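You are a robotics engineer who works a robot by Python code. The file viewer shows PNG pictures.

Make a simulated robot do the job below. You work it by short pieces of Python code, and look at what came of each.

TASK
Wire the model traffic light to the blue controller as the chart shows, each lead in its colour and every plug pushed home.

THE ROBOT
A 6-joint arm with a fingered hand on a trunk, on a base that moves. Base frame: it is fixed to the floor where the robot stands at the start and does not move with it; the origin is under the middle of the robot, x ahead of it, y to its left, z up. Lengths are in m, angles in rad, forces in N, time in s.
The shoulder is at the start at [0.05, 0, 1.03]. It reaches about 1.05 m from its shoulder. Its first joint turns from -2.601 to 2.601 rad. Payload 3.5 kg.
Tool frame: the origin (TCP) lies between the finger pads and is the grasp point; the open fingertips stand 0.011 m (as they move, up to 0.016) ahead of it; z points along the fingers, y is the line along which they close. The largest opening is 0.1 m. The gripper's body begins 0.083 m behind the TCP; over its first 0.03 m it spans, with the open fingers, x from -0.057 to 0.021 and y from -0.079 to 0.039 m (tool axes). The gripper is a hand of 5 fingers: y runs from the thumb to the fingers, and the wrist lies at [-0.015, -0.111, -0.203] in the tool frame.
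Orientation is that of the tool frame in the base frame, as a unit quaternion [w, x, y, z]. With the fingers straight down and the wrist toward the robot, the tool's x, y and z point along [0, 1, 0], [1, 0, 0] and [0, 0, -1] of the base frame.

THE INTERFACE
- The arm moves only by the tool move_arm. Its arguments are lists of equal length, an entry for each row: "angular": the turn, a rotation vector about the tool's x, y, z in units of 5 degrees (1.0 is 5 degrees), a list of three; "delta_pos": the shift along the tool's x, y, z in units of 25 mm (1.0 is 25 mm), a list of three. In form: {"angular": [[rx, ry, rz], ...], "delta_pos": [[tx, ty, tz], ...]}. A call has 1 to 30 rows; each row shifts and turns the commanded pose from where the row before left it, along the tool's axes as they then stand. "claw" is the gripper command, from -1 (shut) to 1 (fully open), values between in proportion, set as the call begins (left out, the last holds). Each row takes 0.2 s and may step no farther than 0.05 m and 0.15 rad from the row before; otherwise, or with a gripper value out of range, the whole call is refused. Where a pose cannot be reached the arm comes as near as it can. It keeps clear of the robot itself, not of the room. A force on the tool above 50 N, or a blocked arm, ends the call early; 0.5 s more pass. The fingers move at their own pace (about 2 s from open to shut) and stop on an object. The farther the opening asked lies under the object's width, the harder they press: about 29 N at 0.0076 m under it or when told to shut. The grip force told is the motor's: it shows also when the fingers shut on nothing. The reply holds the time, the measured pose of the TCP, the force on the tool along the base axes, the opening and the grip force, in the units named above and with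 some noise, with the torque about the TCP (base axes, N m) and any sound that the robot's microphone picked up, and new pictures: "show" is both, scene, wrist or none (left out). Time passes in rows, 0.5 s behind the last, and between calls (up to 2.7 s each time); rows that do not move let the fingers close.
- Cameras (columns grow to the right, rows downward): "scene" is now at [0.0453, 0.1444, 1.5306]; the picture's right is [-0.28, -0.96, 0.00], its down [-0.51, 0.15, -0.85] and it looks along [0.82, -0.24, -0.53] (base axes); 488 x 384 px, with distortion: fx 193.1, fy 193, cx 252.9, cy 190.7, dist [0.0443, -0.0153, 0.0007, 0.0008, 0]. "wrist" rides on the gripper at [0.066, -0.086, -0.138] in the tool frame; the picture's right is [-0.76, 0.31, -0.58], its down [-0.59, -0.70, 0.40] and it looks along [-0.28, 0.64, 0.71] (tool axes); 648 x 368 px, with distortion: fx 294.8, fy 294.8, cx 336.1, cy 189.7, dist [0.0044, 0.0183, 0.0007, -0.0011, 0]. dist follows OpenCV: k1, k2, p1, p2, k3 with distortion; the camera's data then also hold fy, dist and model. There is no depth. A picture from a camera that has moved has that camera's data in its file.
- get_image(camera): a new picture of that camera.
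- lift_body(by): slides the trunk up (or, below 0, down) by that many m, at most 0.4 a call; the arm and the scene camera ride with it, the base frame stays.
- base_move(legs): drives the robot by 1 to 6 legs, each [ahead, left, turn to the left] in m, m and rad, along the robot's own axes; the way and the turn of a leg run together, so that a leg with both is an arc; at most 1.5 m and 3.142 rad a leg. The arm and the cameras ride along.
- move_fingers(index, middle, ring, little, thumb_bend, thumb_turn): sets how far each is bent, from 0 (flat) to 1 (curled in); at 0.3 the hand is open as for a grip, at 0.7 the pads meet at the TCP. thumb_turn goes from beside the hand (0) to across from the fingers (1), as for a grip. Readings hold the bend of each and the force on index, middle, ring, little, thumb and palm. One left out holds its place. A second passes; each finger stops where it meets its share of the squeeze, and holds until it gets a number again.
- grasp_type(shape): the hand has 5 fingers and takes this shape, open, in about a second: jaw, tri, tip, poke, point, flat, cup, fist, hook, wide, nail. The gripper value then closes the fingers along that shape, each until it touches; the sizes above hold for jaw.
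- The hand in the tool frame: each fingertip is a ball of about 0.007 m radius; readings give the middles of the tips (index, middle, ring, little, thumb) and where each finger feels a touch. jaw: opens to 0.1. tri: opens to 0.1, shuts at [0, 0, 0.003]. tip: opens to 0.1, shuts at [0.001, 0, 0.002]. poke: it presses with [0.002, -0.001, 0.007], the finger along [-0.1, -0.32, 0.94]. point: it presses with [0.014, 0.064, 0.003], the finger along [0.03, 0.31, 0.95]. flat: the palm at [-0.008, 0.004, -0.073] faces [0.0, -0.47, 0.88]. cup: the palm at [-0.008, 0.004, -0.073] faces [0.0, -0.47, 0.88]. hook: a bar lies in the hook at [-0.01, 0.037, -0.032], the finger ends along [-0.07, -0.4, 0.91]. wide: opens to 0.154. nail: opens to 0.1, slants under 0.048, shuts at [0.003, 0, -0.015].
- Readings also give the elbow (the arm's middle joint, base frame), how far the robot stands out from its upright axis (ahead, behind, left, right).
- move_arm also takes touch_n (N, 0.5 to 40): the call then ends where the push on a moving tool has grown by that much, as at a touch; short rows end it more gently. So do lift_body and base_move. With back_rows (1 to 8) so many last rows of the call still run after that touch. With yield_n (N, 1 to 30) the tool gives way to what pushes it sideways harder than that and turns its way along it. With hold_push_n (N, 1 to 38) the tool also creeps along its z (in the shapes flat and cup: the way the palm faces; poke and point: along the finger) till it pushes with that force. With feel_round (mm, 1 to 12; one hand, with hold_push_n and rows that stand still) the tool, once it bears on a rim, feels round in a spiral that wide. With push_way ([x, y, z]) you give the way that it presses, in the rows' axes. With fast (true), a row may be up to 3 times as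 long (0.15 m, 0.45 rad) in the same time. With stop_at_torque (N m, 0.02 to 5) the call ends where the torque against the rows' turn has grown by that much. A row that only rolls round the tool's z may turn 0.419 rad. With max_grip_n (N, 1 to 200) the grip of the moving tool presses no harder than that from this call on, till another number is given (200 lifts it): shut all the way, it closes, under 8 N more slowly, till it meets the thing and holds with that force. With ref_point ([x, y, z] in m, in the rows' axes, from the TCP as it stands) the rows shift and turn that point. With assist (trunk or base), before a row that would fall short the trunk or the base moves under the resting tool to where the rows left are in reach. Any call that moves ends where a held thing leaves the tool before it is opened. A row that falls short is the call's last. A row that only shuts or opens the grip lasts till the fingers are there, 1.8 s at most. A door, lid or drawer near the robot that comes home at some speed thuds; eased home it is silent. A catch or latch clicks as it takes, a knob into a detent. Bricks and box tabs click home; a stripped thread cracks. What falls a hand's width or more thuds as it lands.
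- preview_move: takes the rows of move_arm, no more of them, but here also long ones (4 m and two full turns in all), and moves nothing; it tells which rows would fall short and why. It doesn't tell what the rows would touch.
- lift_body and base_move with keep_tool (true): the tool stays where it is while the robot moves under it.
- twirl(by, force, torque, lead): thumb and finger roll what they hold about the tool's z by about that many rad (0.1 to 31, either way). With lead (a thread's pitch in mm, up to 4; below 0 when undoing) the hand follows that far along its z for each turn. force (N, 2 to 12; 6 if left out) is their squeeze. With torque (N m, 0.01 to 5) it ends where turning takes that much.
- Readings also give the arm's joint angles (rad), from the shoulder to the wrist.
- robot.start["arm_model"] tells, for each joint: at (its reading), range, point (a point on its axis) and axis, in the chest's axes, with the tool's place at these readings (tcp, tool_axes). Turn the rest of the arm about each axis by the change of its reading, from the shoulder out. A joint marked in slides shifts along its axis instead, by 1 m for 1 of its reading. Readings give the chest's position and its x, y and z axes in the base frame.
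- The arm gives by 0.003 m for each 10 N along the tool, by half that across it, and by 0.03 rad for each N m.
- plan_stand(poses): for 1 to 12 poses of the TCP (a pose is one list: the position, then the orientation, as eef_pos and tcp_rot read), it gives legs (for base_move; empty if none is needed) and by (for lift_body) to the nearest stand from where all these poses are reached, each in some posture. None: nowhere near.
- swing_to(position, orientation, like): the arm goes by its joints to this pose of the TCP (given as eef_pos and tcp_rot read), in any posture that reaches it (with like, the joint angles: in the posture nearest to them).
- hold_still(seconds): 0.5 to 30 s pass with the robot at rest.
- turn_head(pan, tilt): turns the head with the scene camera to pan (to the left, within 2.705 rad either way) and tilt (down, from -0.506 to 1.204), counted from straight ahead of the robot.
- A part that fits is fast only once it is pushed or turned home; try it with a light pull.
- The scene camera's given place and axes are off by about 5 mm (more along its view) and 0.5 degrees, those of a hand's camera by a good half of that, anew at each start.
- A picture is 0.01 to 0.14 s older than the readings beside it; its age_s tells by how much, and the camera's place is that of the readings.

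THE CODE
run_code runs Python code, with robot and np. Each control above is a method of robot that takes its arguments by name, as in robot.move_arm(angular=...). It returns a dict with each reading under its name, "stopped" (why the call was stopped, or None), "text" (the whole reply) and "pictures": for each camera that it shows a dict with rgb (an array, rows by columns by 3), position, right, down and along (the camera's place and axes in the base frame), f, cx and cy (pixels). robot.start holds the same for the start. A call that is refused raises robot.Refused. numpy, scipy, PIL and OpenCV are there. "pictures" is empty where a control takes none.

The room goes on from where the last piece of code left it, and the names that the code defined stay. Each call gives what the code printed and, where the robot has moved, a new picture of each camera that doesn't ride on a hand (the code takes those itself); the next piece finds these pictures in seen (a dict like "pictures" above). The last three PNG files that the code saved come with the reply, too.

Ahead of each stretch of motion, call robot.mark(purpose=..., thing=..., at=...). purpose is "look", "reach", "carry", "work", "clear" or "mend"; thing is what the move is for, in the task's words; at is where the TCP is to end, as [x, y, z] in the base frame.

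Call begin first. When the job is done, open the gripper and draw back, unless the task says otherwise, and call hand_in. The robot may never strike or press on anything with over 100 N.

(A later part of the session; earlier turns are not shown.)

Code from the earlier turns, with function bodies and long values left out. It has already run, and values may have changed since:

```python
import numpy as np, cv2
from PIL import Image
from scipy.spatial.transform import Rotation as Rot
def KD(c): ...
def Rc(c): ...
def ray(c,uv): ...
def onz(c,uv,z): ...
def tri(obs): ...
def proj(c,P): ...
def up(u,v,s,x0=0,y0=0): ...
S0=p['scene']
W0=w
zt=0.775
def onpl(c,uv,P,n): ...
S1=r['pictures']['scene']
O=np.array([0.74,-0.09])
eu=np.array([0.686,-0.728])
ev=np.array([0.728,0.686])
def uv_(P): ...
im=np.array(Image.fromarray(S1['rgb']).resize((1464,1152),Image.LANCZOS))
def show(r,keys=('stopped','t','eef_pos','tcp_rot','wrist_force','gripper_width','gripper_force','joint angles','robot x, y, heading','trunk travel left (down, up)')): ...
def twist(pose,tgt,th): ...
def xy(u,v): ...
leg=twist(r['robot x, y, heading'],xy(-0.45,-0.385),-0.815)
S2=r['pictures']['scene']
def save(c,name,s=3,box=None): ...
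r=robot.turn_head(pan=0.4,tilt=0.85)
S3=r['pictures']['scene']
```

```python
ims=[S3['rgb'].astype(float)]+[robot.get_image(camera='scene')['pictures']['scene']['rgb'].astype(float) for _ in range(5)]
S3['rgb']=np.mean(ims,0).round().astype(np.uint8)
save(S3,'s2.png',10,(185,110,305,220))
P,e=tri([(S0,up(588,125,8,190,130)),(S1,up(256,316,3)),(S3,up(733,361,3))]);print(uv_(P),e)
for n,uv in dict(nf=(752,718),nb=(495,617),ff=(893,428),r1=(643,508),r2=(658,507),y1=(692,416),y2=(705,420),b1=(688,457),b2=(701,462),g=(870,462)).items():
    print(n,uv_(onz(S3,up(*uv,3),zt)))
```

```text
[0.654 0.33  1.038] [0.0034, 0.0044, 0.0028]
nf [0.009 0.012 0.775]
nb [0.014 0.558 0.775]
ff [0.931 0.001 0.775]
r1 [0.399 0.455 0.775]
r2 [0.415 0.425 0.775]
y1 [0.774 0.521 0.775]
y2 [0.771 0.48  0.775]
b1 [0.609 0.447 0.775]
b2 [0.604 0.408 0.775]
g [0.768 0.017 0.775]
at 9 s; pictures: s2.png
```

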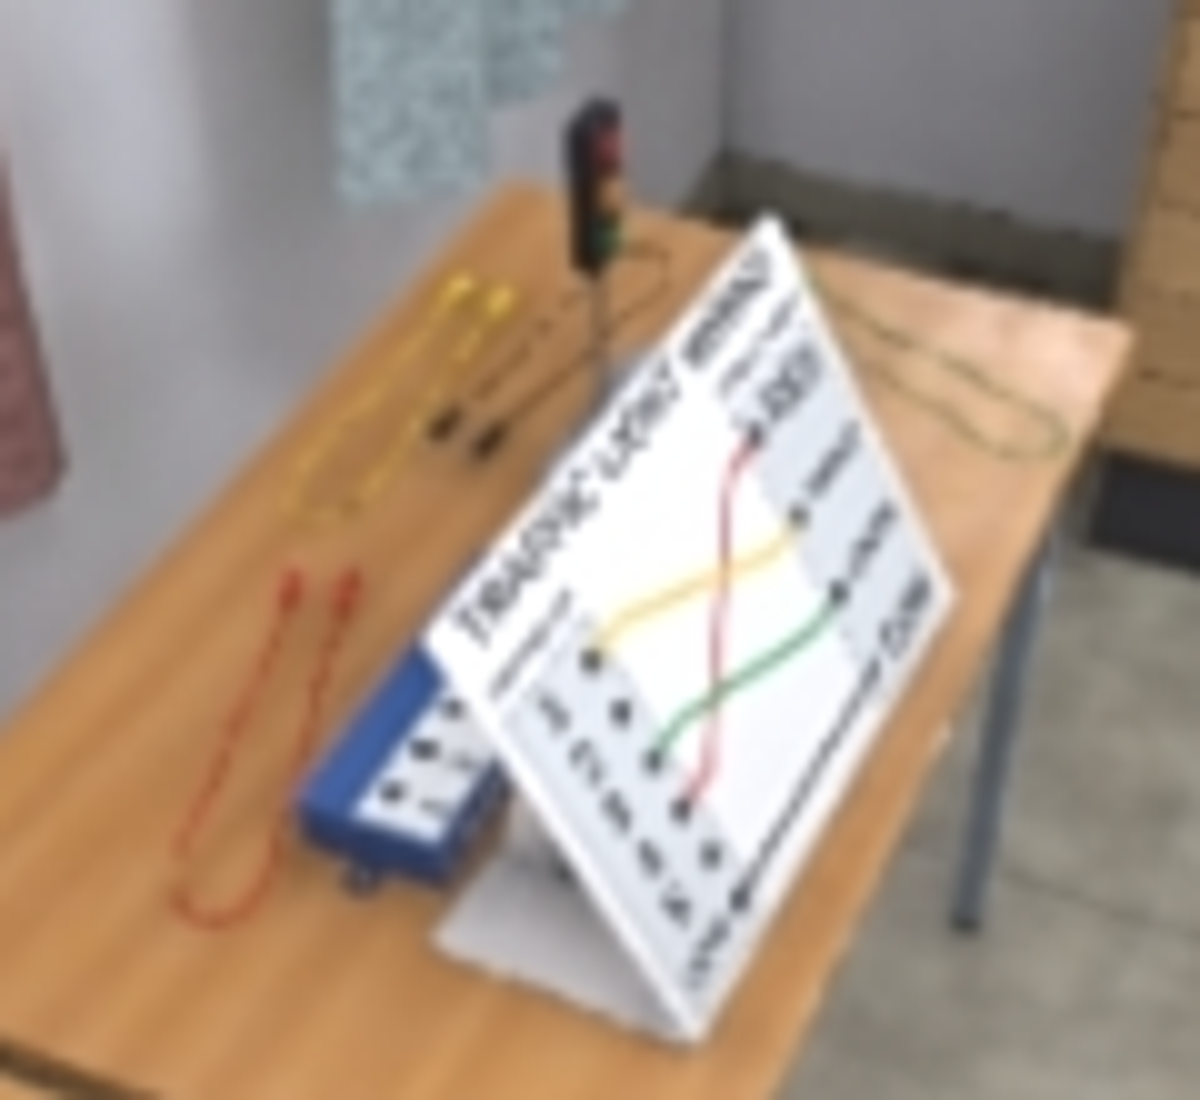

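```python
from scipy.spatial.transform import Slerp
TH=-0.815
RT=Rot.from_euler('z',TH).as_matrix();OT=np.array([*O,0.])
eu,ev=RT[:2,0],RT[:2,1]
def T2B(P): return OT+np.array(P,float)@RT.T
def B2T(P): return (np.array(P,float)-OT)@RT
def q2R(q): return Rot.from_quat([q[1],q[2],q[3],q[0]]).as_matrix()
def R2q(R):
    q=Rot.from_matrix(R).as_quat();return [q[3],q[0],q[1],q[2]]
last={}
def upd(r):
    global last
    if 'eef_pos' in r: last=r
    return r
upd(r)
def pose(r=None):
    r=r or last
    return B2T(r['eef_pos']),RT.T@q2R(r['tcp_rot'])
def camT(c):
    c=dict(c);c['position']=B2T(c['position'])
    for k in('right','down','along'): c[k]=np.array(c[k])@RT
    return c
def rows_from(ps,Rs):
    ang=[];dp=[]
    for i in range(1,len(ps)):
        dp.append((Rs[i-1].T@(ps[i]-ps[i-1])/0.025).tolist())
        ang.append((Rot.from_matrix(Rs[i-1].T@Rs[i]).as_rotvec()/np.radians(5)).tolist())
    return ang,dp
def path(wps,start=None,step=0.04,astep=0.13,nmin=2,smooth=True):
    """wps: list of (p,R) in the table frame; rounded corners, eased ends"""
    p0,R0=start or pose()
    P=[np.array(p0,float)]+[np.array(w[0],float) for w in wps];Rr=[R0]+[w[1] for w in wps]
    L=[max(np.linalg.norm(P[i+1]-P[i])/step,Rot.from_matrix(Rr[i].T@Rr[i+1]).magnitude()/astep,1e-3) for i in range(len(P)-1)]
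    S=np.r_[0,np.cumsum(L)]
    n=max(nmin,int(np.ceil(S[-1]))+(1 if smooth and S[-1]>2 else 0))
    wgt=np.ones(n)
    if smooth and n>3: wgt[0]=wgt[-1]=0.5
    s=np.r_[0,np.cumsum(wgt)]/wgt.sum()*S[-1];s[-1]=S[-1]
    ps=np.array([np.interp(s,S,np.array(P)[:,k]) for k in range(3)]).T
    Rs=Slerp(S,Rot.from_matrix(np.array(Rr)))(np.clip(s,0,S[-1])).as_matrix()
    return ps,Rs
def go(wps,step=0.04,astep=0.13,nmin=2,start=None,tail=0,**kw):
    ps,Rs=path(wps,start,step,astep,nmin)
    ang,dp=rows_from(ps,Rs)
    ang+= [[0,0,0]]*tail;dp+=[[0,0,0]]*tail
    while len(ang)>30:
        r=upd(robot.move_arm(angular=ang[:30],delta_pos=dp[:30],**{k:v for k,v in kw.items() if k!='show'}))
        if r['stopped']: return r
        ang,dp=ang[30:],dp[30:]
    return upd(robot.move_arm(angular=ang,delta_pos=dp,**kw))
def pic(cam='wrist',n=4):
    cs=[robot.get_image(camera=cam)['pictures'][cam] for _ in range(n)]
    c=camT(cs[-1]);c['rgb']=np.mean([x['rgb'].astype(float) for x in cs],0).round().astype(np.uint8)
    c['pose']=pose();return c
def st(r=None):
    r=r or last;p,R=pose(r)
    print('stop',r['stopped'],'t',r['t'],'p',p,'F',np.round(np.array(r['wrist_force'])@RT,1),'w',r['gripper_width'],'gf',r['gripper_force'],'ff',r.get('finger forces'),'q',r['joint angles'])
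def Rx(a): return Rot.from_euler('x',a,degrees=True).as_matrix()
def Ry(a): return Rot.from_euler('y',a,degrees=True).as_matrix()
def Rz(a): return Rot.from_euler('z',a,degrees=True).as_matrix()
p0,R0=pose();print(p0,R0)
bx=B2T([*last['robot x, y, heading'][:2],0]);print(bx)
tgt=np.array([bx[0]+0.63,bx[1]-0.08,1.115]);Rt=R0@Rx(25)
print(Rt[:,2])
robot.mark(purpose='reach',thing='the leads, controller and traffic light behind the chart',at=T2B([0.53,0.29,1.115]).tolist())
r=go([(tgt,Rt)]);st()
ps=r['robot x, y, heading']
l1=twist(ps,xy(0.2,-0.38),TH)
l2=twist([*xy(0.2,-0.38),TH],xy(0.42,-0.35),TH+1.2)
print(l1,l2)
r=upd(robot.base_move(legs=[l1,l2]));st();print(B2T([*r['robot x, y, heading'][:2],0]),r['robot x, y, heading'])
W1=pic();save(W1,'w.png',2);S4=pic('scene');save(S4,'s.png',3)
```

```text
[ 0.2576 -0.62    1.0829] [[ 0.0022  1.     -0.0019]
 [ 1.     -0.0022  0.0007]
 [ 0.0007 -0.0019 -1.    ]]
[-0.4458 -0.3864  0.    ]
[-0.4243  0.0016 -0.9055]
stop None t 11.1 p [ 0.182  -0.4667  1.1154] F [0.4 0.3 0.7] w 0.1 gf 0.0 ff [0.1, 0.0, 0.0, 0.0, 0.0, 0.0] q [0.169, 1.806, 0.0, 0.11, 0.033, -1.6, -0.164]
[0.6458179177192119, 0.007725998522510359, 0.0040000000000000036] [0.21094386501430953, -0.10568947295259407, 1.2]
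stop None t 18.1 p [0.7279 0.2066 1.1159] F [0.4 0.2 0.1] w 0.1 gf 0.1 ff [0.0, 0.1, 0.0, 0.0, 0.0, 0.0] q [0.169, 1.806, 0.0, 0.11, 0.033, -1.6, -0.164]
[ 0.4215 -0.3463  0.    ] [0.7771, -0.6342, 0.379]
at 18 s; pictures: scene, w.png, s.png
```

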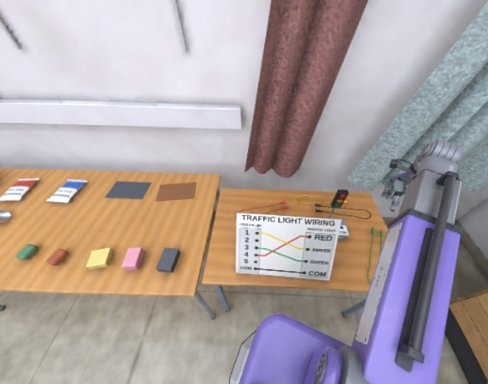

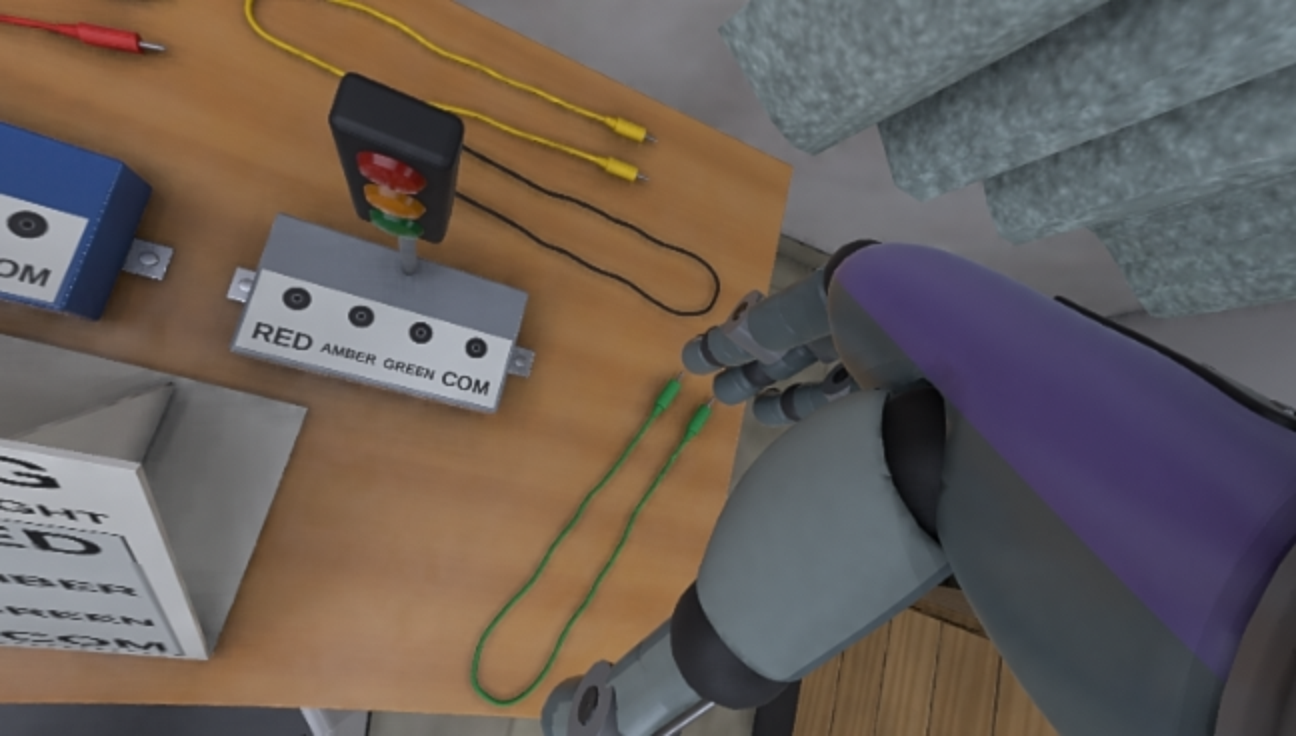

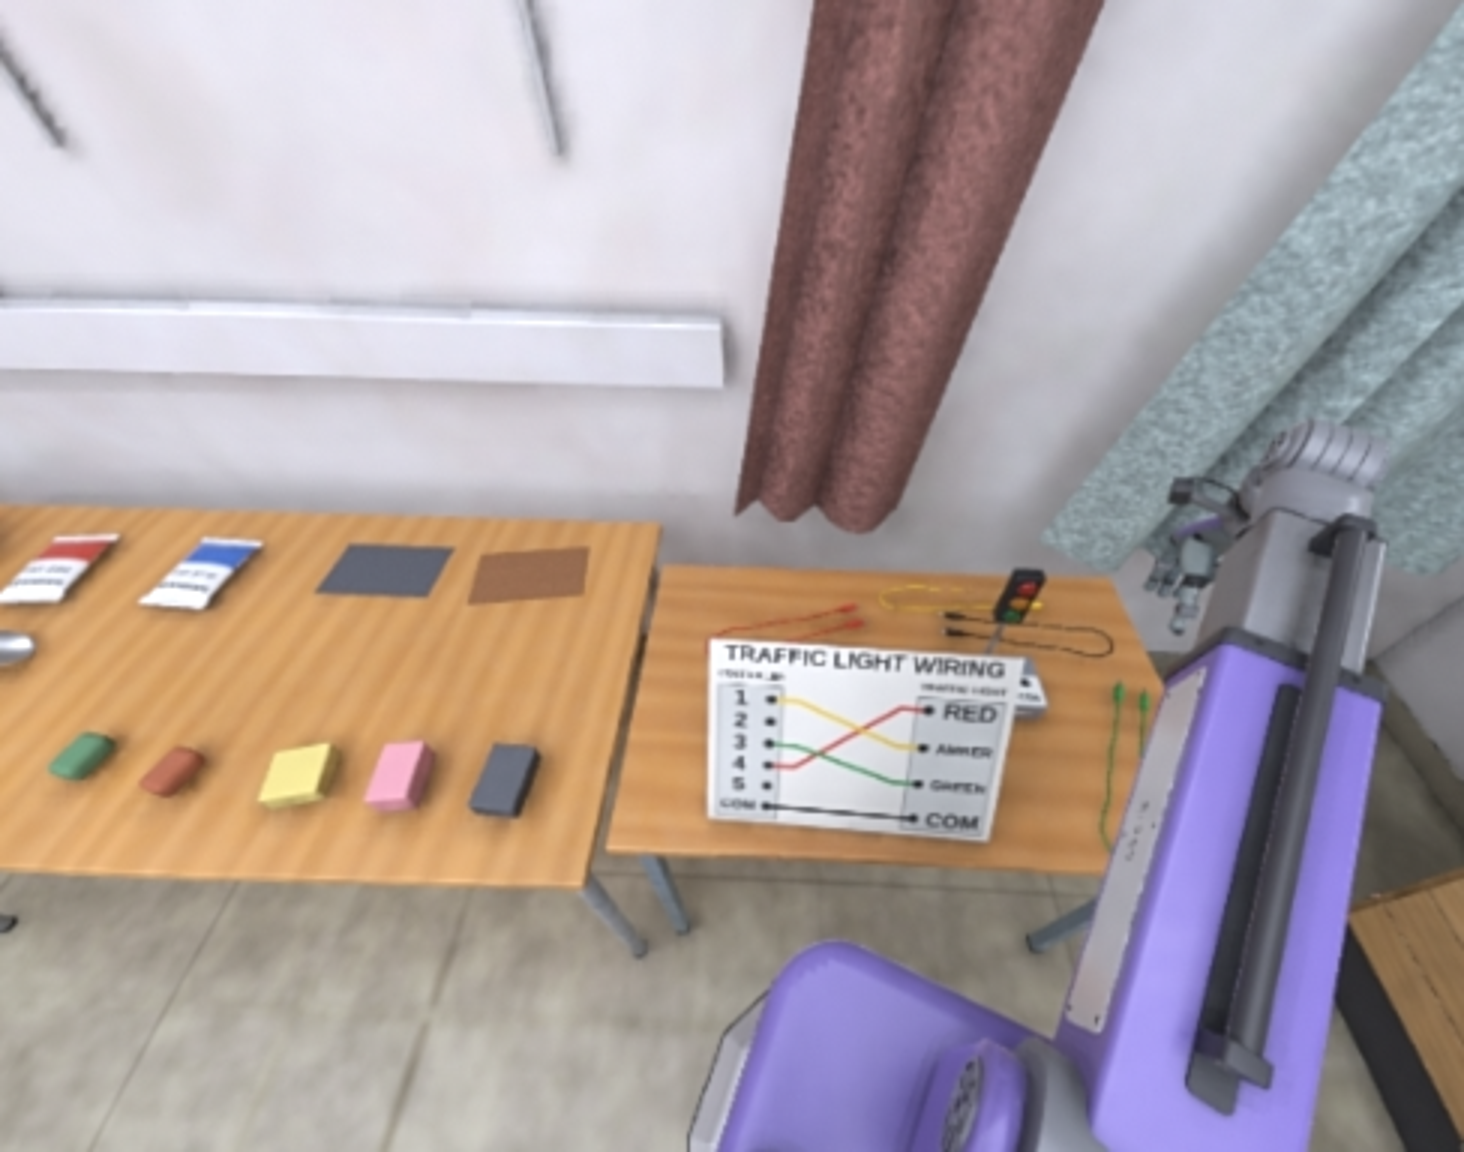

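```python
ps=last['robot x, y, heading']
l=twist(ps,xy(0.42,-0.335),TH+np.pi/2);print(l)
r=upd(robot.base_move(legs=[l]));st();print(B2T([*r['robot x, y, heading'][:2],0]),r['robot x, y, heading'])
W2=pic();save(W2,'w.png',2);S5=pic('scene');save(S5,'s.png',3)
```

```text
[0.010839833937671062, 0.0035761677717615365, 0.3767963267948966]
stop None t 19.7 p [0.5005 0.2921 1.1154] F [ 0.1 -0.2 -0.3] w 0.1 gf 0.0 ff [0.0, 0.0, 0.1, 0.1, 0.0, 0.0] q [0.169, 1.806, 0.0, 0.11, 0.031, -1.6, -0.164]
[ 0.417  -0.3365  0.    ] [0.7811, -0.6243, 0.754]
at 20 s; pictures: scene, w.png, s.png
```

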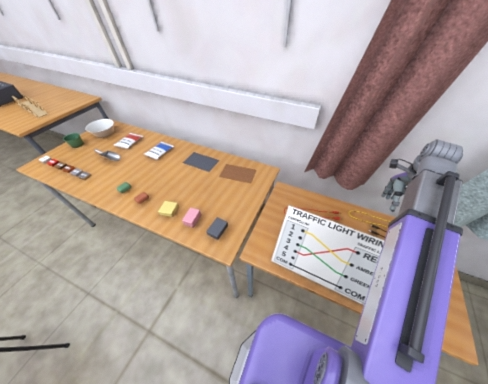

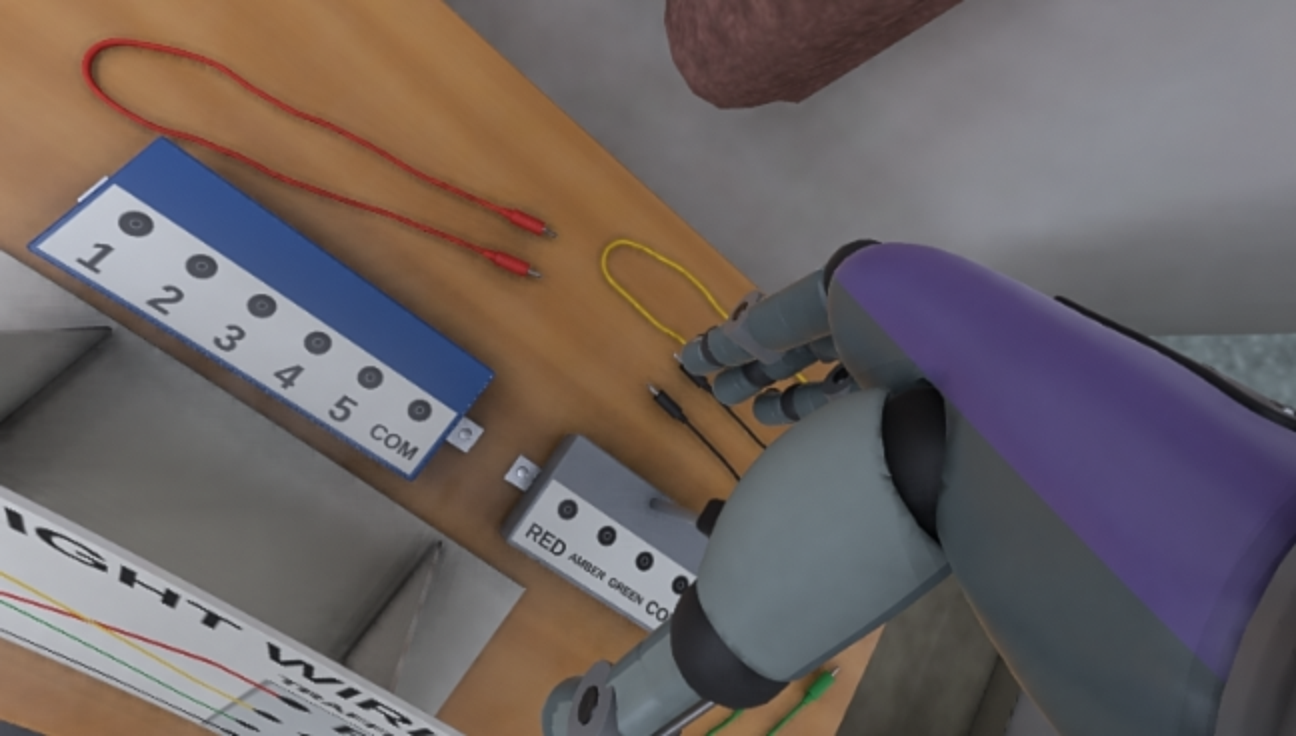

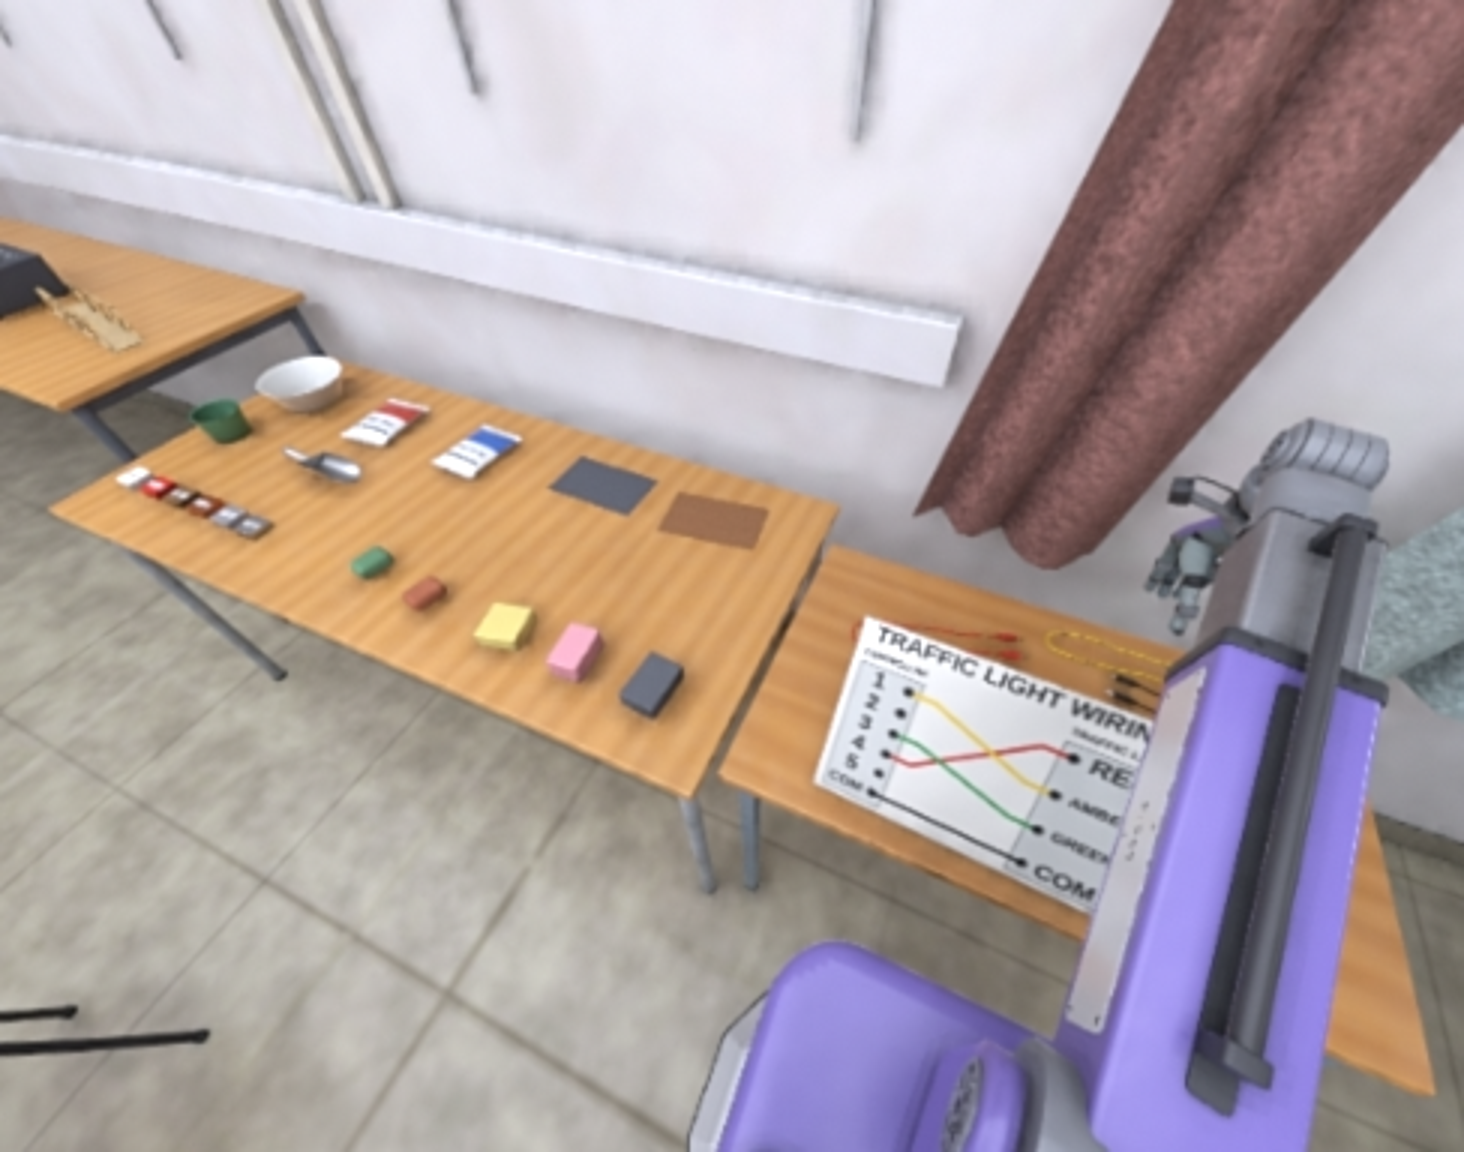

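```python
def u2(u,v): return up(u,v,2)
S0t,S1t,S3t,W0t=camT(S0),camT(S1),camT(S3),camT(W0)
pairs=dict(COMc=((27,224),(419.5,410)),RED=((296.5,298),(567.5,509)),AMB=((361,316),(606.5,535.5)),GRN=((420.5,332),(644.5,561)),COMt=((476,347),(681,585)),
 screw1=((151,259),(465,434)),screw2=((244,285),(521,473)),foot=((307,408),(525,589)),redtip=((164,48),(540,274)),pole=((409,270),(654,504)),tlb=((280,213),(577,434)),cb=((121,162),(492,377)),gtip=((713,398),(838,668)))
for k,(a,b) in pairs.items(): print(k,tri([(W1,u2(*a)),(W2,u2(*b))]))
print('chart TR',tri([(W1,u2(141,463)),(S4,up(1026,657,3)),(S0t,up(697,182,8,190,130)),(S3t,up(770,212,10,185,110))]))
print('chart TL',tri([(S5,up(866,617,3)),(S4,up(710,639,3)),(S0t,up(425,362,8,190,130)),(S3t,up(422,638,10,185,110))]))
print('chart BR',tri([(W1,u2(208,659)),(S4,up(989,840,3))]))
print('chart BL',tri([(W0t,u2(547,259)),(S4,up(708,818,3)),(S5,up(815,782,3))]))
print('TLtop',tri([(W1,u2(397,118)),(S4,up(1028,573,3)),(S3t,up(593,112,10,185,110))]))
print('curtain',tri([(S5,up(916,515,3)),(S3t,up(476,540,3))]),tri([(W2,u2(725,108)),(S4,up(862,534,3))]),tri([(W1,u2(722,30)),(S4,up(1043,535,3))]))
save(W1,'w.png',6,(0,0,200,170));save(W2,'w2.png',6,(180,80,380,280));save(W1,'w3.png',6,(200,30,400,240))
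```

```text
COMc (array([0.4294, 0.2776, 0.8144]), [0.0001, 0.0001])
RED (array([0.5623, 0.276 , 0.8137]), [0.0002, 0.0002])
AMB (array([0.6019, 0.2754, 0.813 ]), [0.0003, 0.0003])
GRN (array([0.6414, 0.2749, 0.8142]), [0.0004, 0.0004])
COMt (array([0.6809, 0.2747, 0.815 ]), [0.0003, 0.0003])
screw1 (array([0.4681, 0.2821, 0.7701]), [0.0005, 0.0005])
screw2 (array([0.5226, 0.2803, 0.7763]), [0.0004, 0.0004])
foot (array([0.5813, 0.205 , 0.7721]), [0.0002, 0.0002])
redtip (array([0.438 , 0.4267, 0.7721]), [0.0001, 0.0001])
pole (array([0.6227, 0.3172, 0.8127]), [0.0002, 0.0002])
tlb (array([0.5366, 0.3298, 0.8066]), [0.0012, 0.0012])
cb (array([0.4562, 0.3278, 0.8152]), [0.0017, 0.0017])
gtip (array([0.9017, 0.2909, 0.7765]), [0.0004, 0.0004])
chart TR (array([0.5815, 0.1823, 1.0345]), [0.0006, 0.0024, 0.0004, 0.0016])
chart TL (array([0.1635, 0.2013, 1.0332]), [0.0013, 0.002, 0.0009, 0.0007])
chart BR (array([0.5724, 0.0339, 0.7813]), [0.0016, 0.0016])
chart BL (array([0.1566, 0.0593, 0.7606]), [0.0046, 0.0012, 0.0034])
TLtop (array([0.6203, 0.3185, 1.0489]), [0.0027, 0.0035, 0.0013])
curtain (array([0.1643, 0.7302, 0.7773]), [0.0022, 0.0022]) (array([0.485 , 0.7956, 0.644 ]), [0.0111, 0.0111]) (array([0.8176, 0.6314, 0.8121]), [0.0069, 0.0069])
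at 20 s; pictures: w.png, w2.png, w3.png
```

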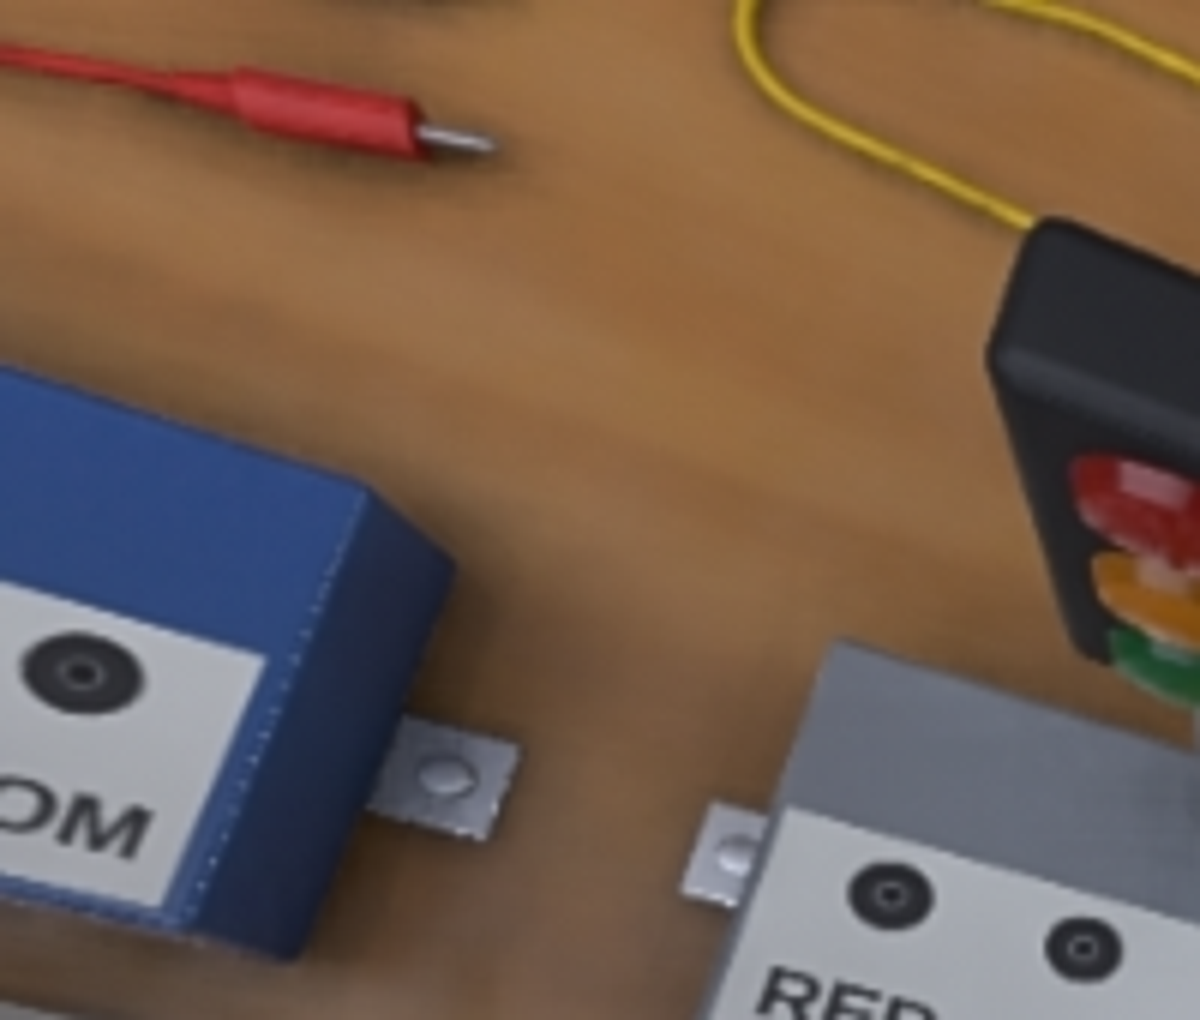

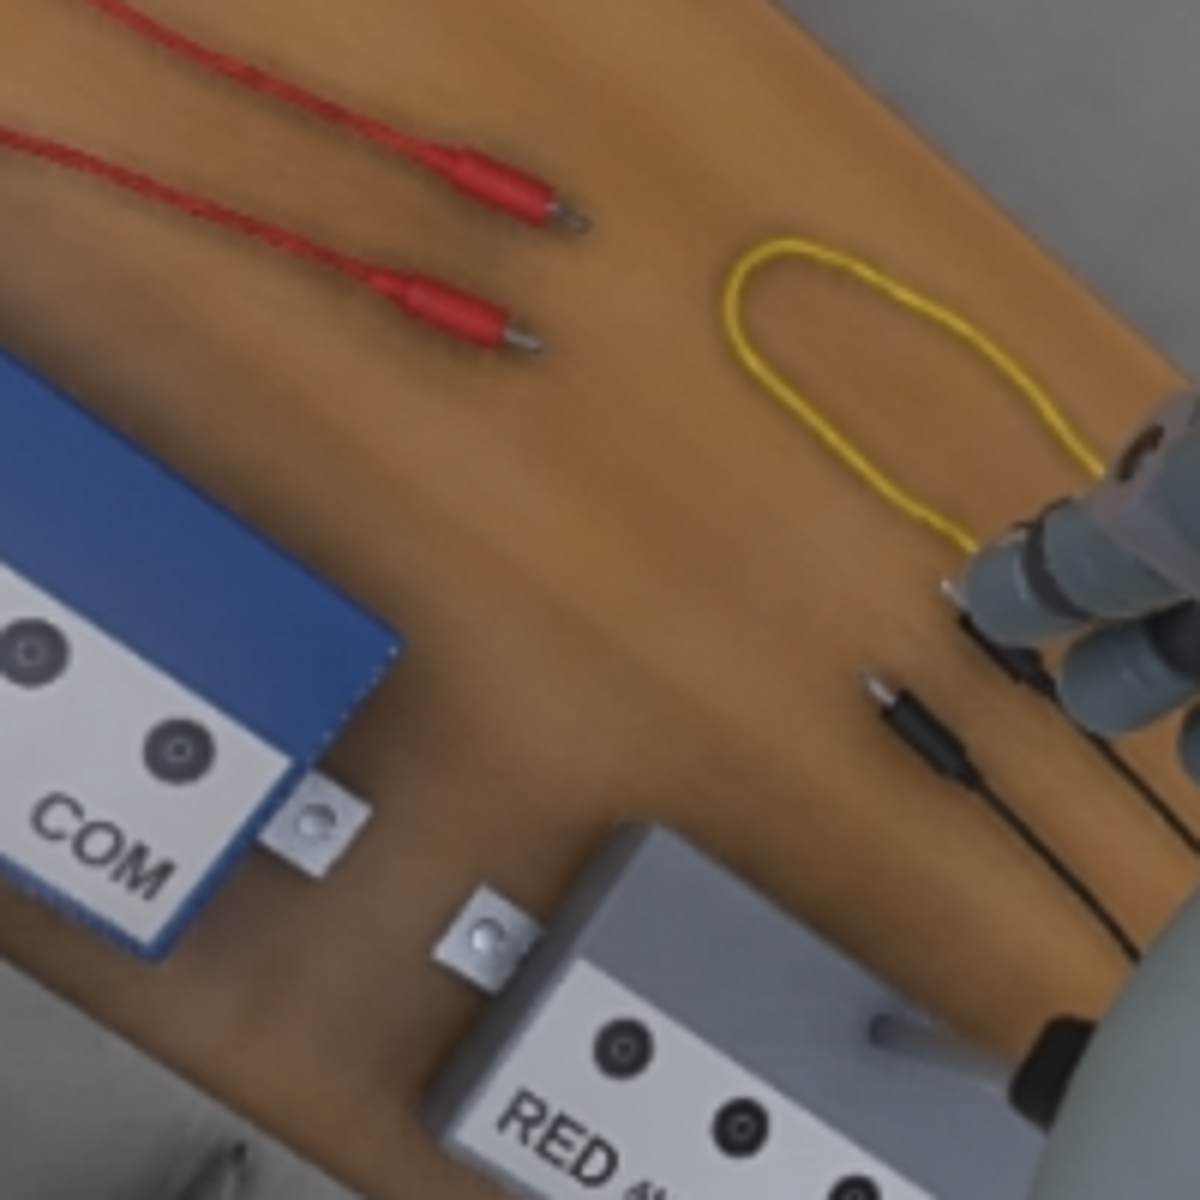

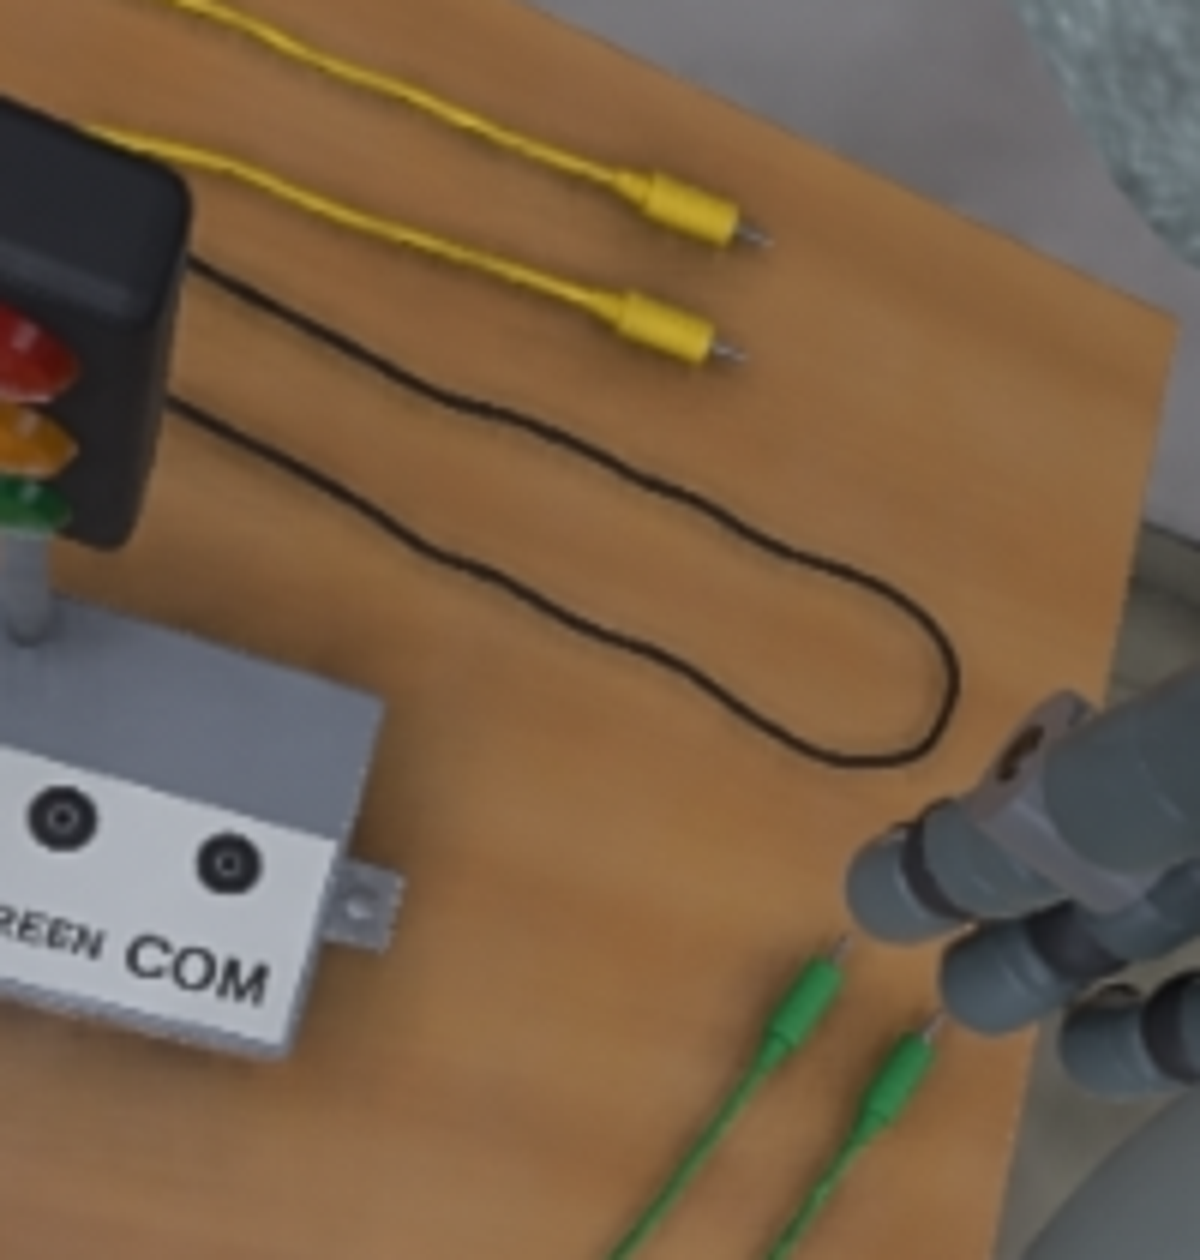

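```python
def ortho(c,z,u0,u1,v0,v1,res=0.0005,grid=0.02,name=None):
    us=np.arange(u0,u1,res);vs=np.arange(v1,v0,-res)
    U,V=np.meshgrid(us,vs);P=np.stack([U.ravel(),V.ravel(),np.full(U.size,z)],1)
    q=(P-c['position'])@Rc(c);x=q[:,0]/q[:,2];y=q[:,1]/q[:,2];K,D=KD(c)
    r2=x*x+y*y;k=1+D[0]*r2+D[1]*r2**2
    xd=x*k+2*D[2]*x*y+D[3]*(r2+2*x*x);yd=y*k+D[2]*(r2+2*y*y)+2*D[3]*x*y
    mx=(K[0,0]*xd+K[0,2]);my=(K[1,1]*yd+K[1,2]);mx[(q[:,2]<0)|(r2>3)]=-50
    im=cv2.remap(c['rgb'],mx.reshape(U.shape).astype(np.float32),my.reshape(U.shape).astype(np.float32),cv2.INTER_CUBIC)
    if grid:
        ov=im.copy()
        for u in np.arange(np.ceil(u0/grid)*grid,u1,grid):
            X=int(round((u-u0)/res));cv2.line(ov,(X,0),(X,im.shape[0]),(255,255,255),1);cv2.putText(im,'%.2f'%u,(X+2,12),0,.4,(0,255,255),1);cv2.putText(ov,'%.2f'%u,(X+2,12),0,.4,(0,255,255),1)
        for v in np.arange(np.ceil(v0/grid)*grid,v1,grid):
            Y=int(round((v1-v)/res));cv2.line(ov,(0,Y),(im.shape[1],Y),(255,255,255),1);cv2.putText(im,'%.2f'%v,(2,Y-2),0,.4,(0,255,255),1);cv2.putText(ov,'%.2f'%v,(2,Y-2),0,.4,(0,255,255),1)
        im=cv2.addWeighted(im,.75,ov,.25,0)
    if name: Image.fromarray(im).save(name)
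    return im
ortho(W1,0.775,0.3,1.0,-0.03,0.6,0.0006,0.05,'o1.png');ortho(W2,0.775,0.05,0.75,0.15,0.6,0.0005,0.05,'o2.png')
ortho(W2,0.775,0.36,0.48,0.40,0.49,0.0001,0.01,'o3.png')
SK={}
for k,uv in {'1':(135,223),'2':(201,266),'3':(261,305),'4':(317,343),'5':(370,377),'COM':(419.5,410)}.items():
    SK[k]=onz(W2,u2(*uv),0.814);print(k,SK[k])
```

```text
1 [0.2318 0.28   0.814 ]
2 [0.2715 0.2794 0.814 ]
3 [0.3106 0.279  0.814 ]
4 [0.3504 0.2779 0.814 ]
5 [0.3898 0.278  0.814 ]
COM [0.4293 0.2775 0.814 ]
at 20 s; pictures: o1.png, o2.png, o3.png
```

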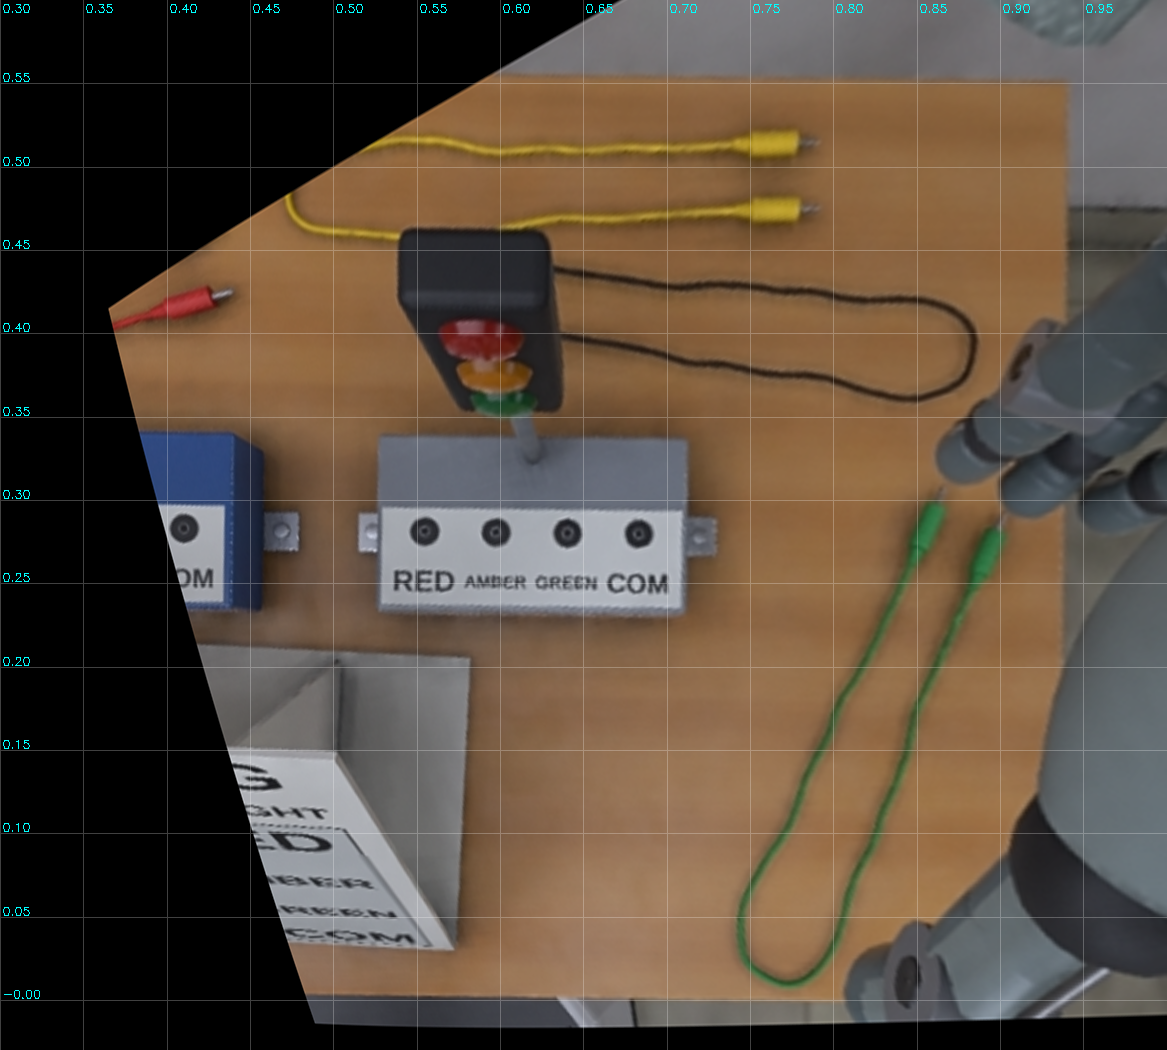

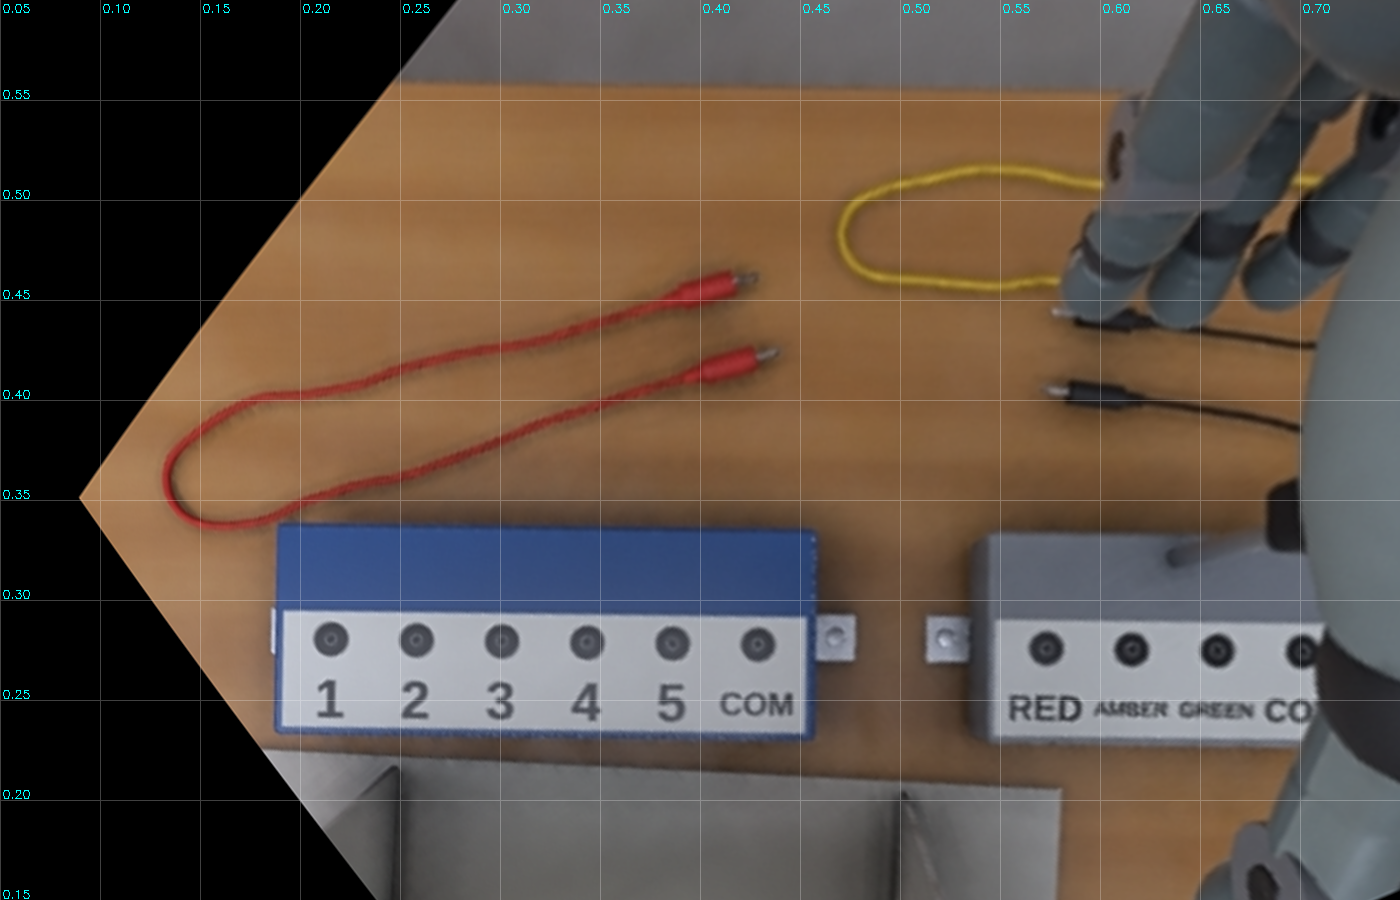

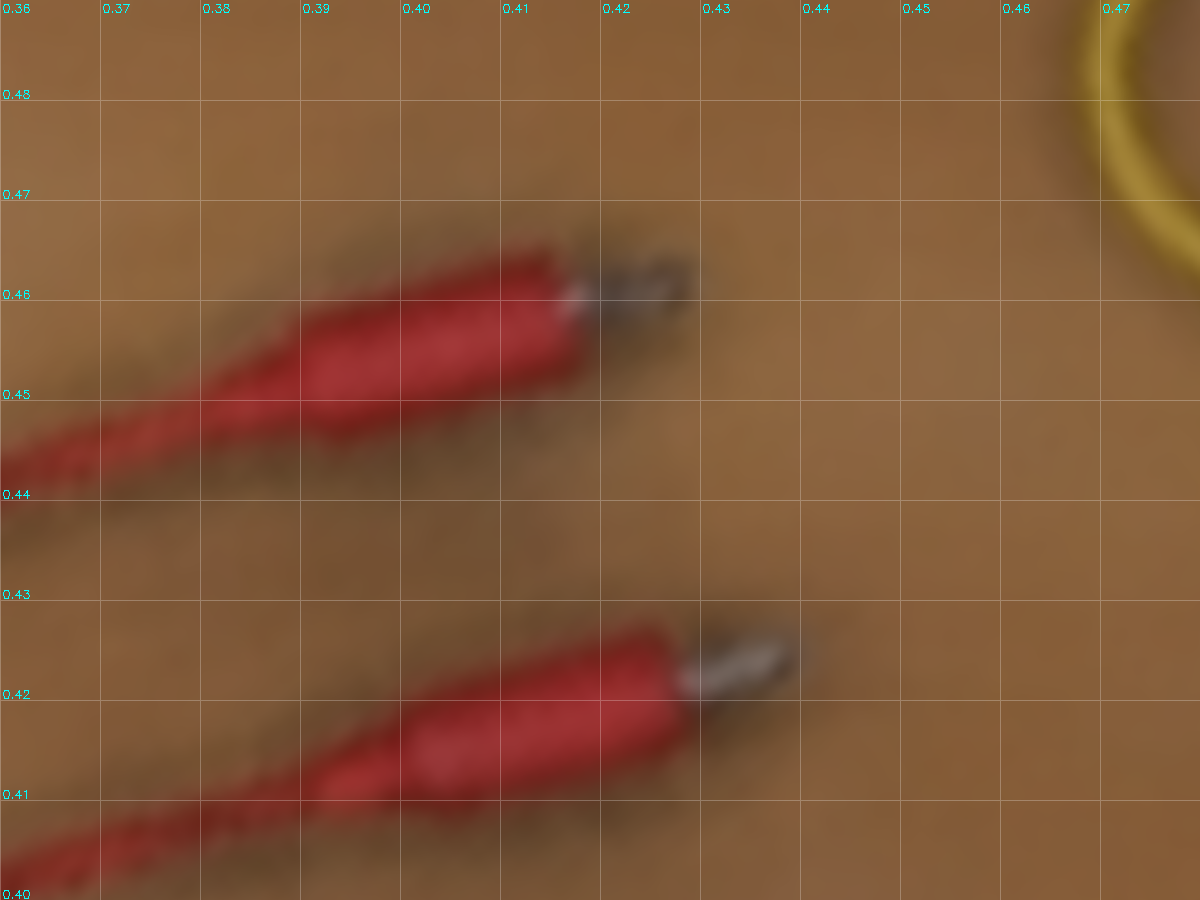

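```python
ortho(S4,0.768,-1.0,0.3,-0.15,0.7,0.001,0.1,'o1.png');ortho(S5,0.768,-1.0,0.3,-0.15,0.7,0.001,0.1,'o2.png')
S3t=camT(S3)
for n,obs in dict(c1=[(S4,up(584,887,3)),(S5,up(700,795,3)),(S3t,up(776,745,3)),(S0t,up(795,740,3))],c2=[(S4,up(661,524,3)),(S5,up(840,507,3)),(S3t,up(434,604,3)),(S0t,up(508,608,3))],
  c3=[(S4,up(607,848,3)),(S5,up(720,774,3)),(S3t,up(752,718,3)),(S0t,up(778,718,3))],c4=[(S4,up(663,567,3)),(S5,up(832,546,3)),(S3t,up(495,617,3)),(S0t,up(557,622,3))],
  sp=[(S4,up(467,604,3)),(S5,up(658,527,3)),(S3t,up(387,822,3)),(S0t,up(428,758,3))]).items(): print(n,tri(obs))
save(W2,'w.png',4,(0,100,300,368))
```

```text
c1 (array([-0.0099, -0.0359,  0.7564]), [0.0035, 0.0101, 0.0052, 0.004])
c2 (array([-0.0043,  0.6964,  0.7688]), [0.0025, 0.0014, 0.0015, 0.0012])
c3 (array([0.0118, 0.0113, 0.7666]), [0.0018, 0.0016, 0.0025, 0.0055])
c4 (array([0.0177, 0.5683, 0.7653]), [0.0029, 0.0018, 0.0021, 0.003])
sp (array([-0.3556,  0.4566,  0.7731]), [0.0014, 0.008, 0.0051, 0.0039])
at 20 s; pictures: o1.png, o2.png, w.png
```

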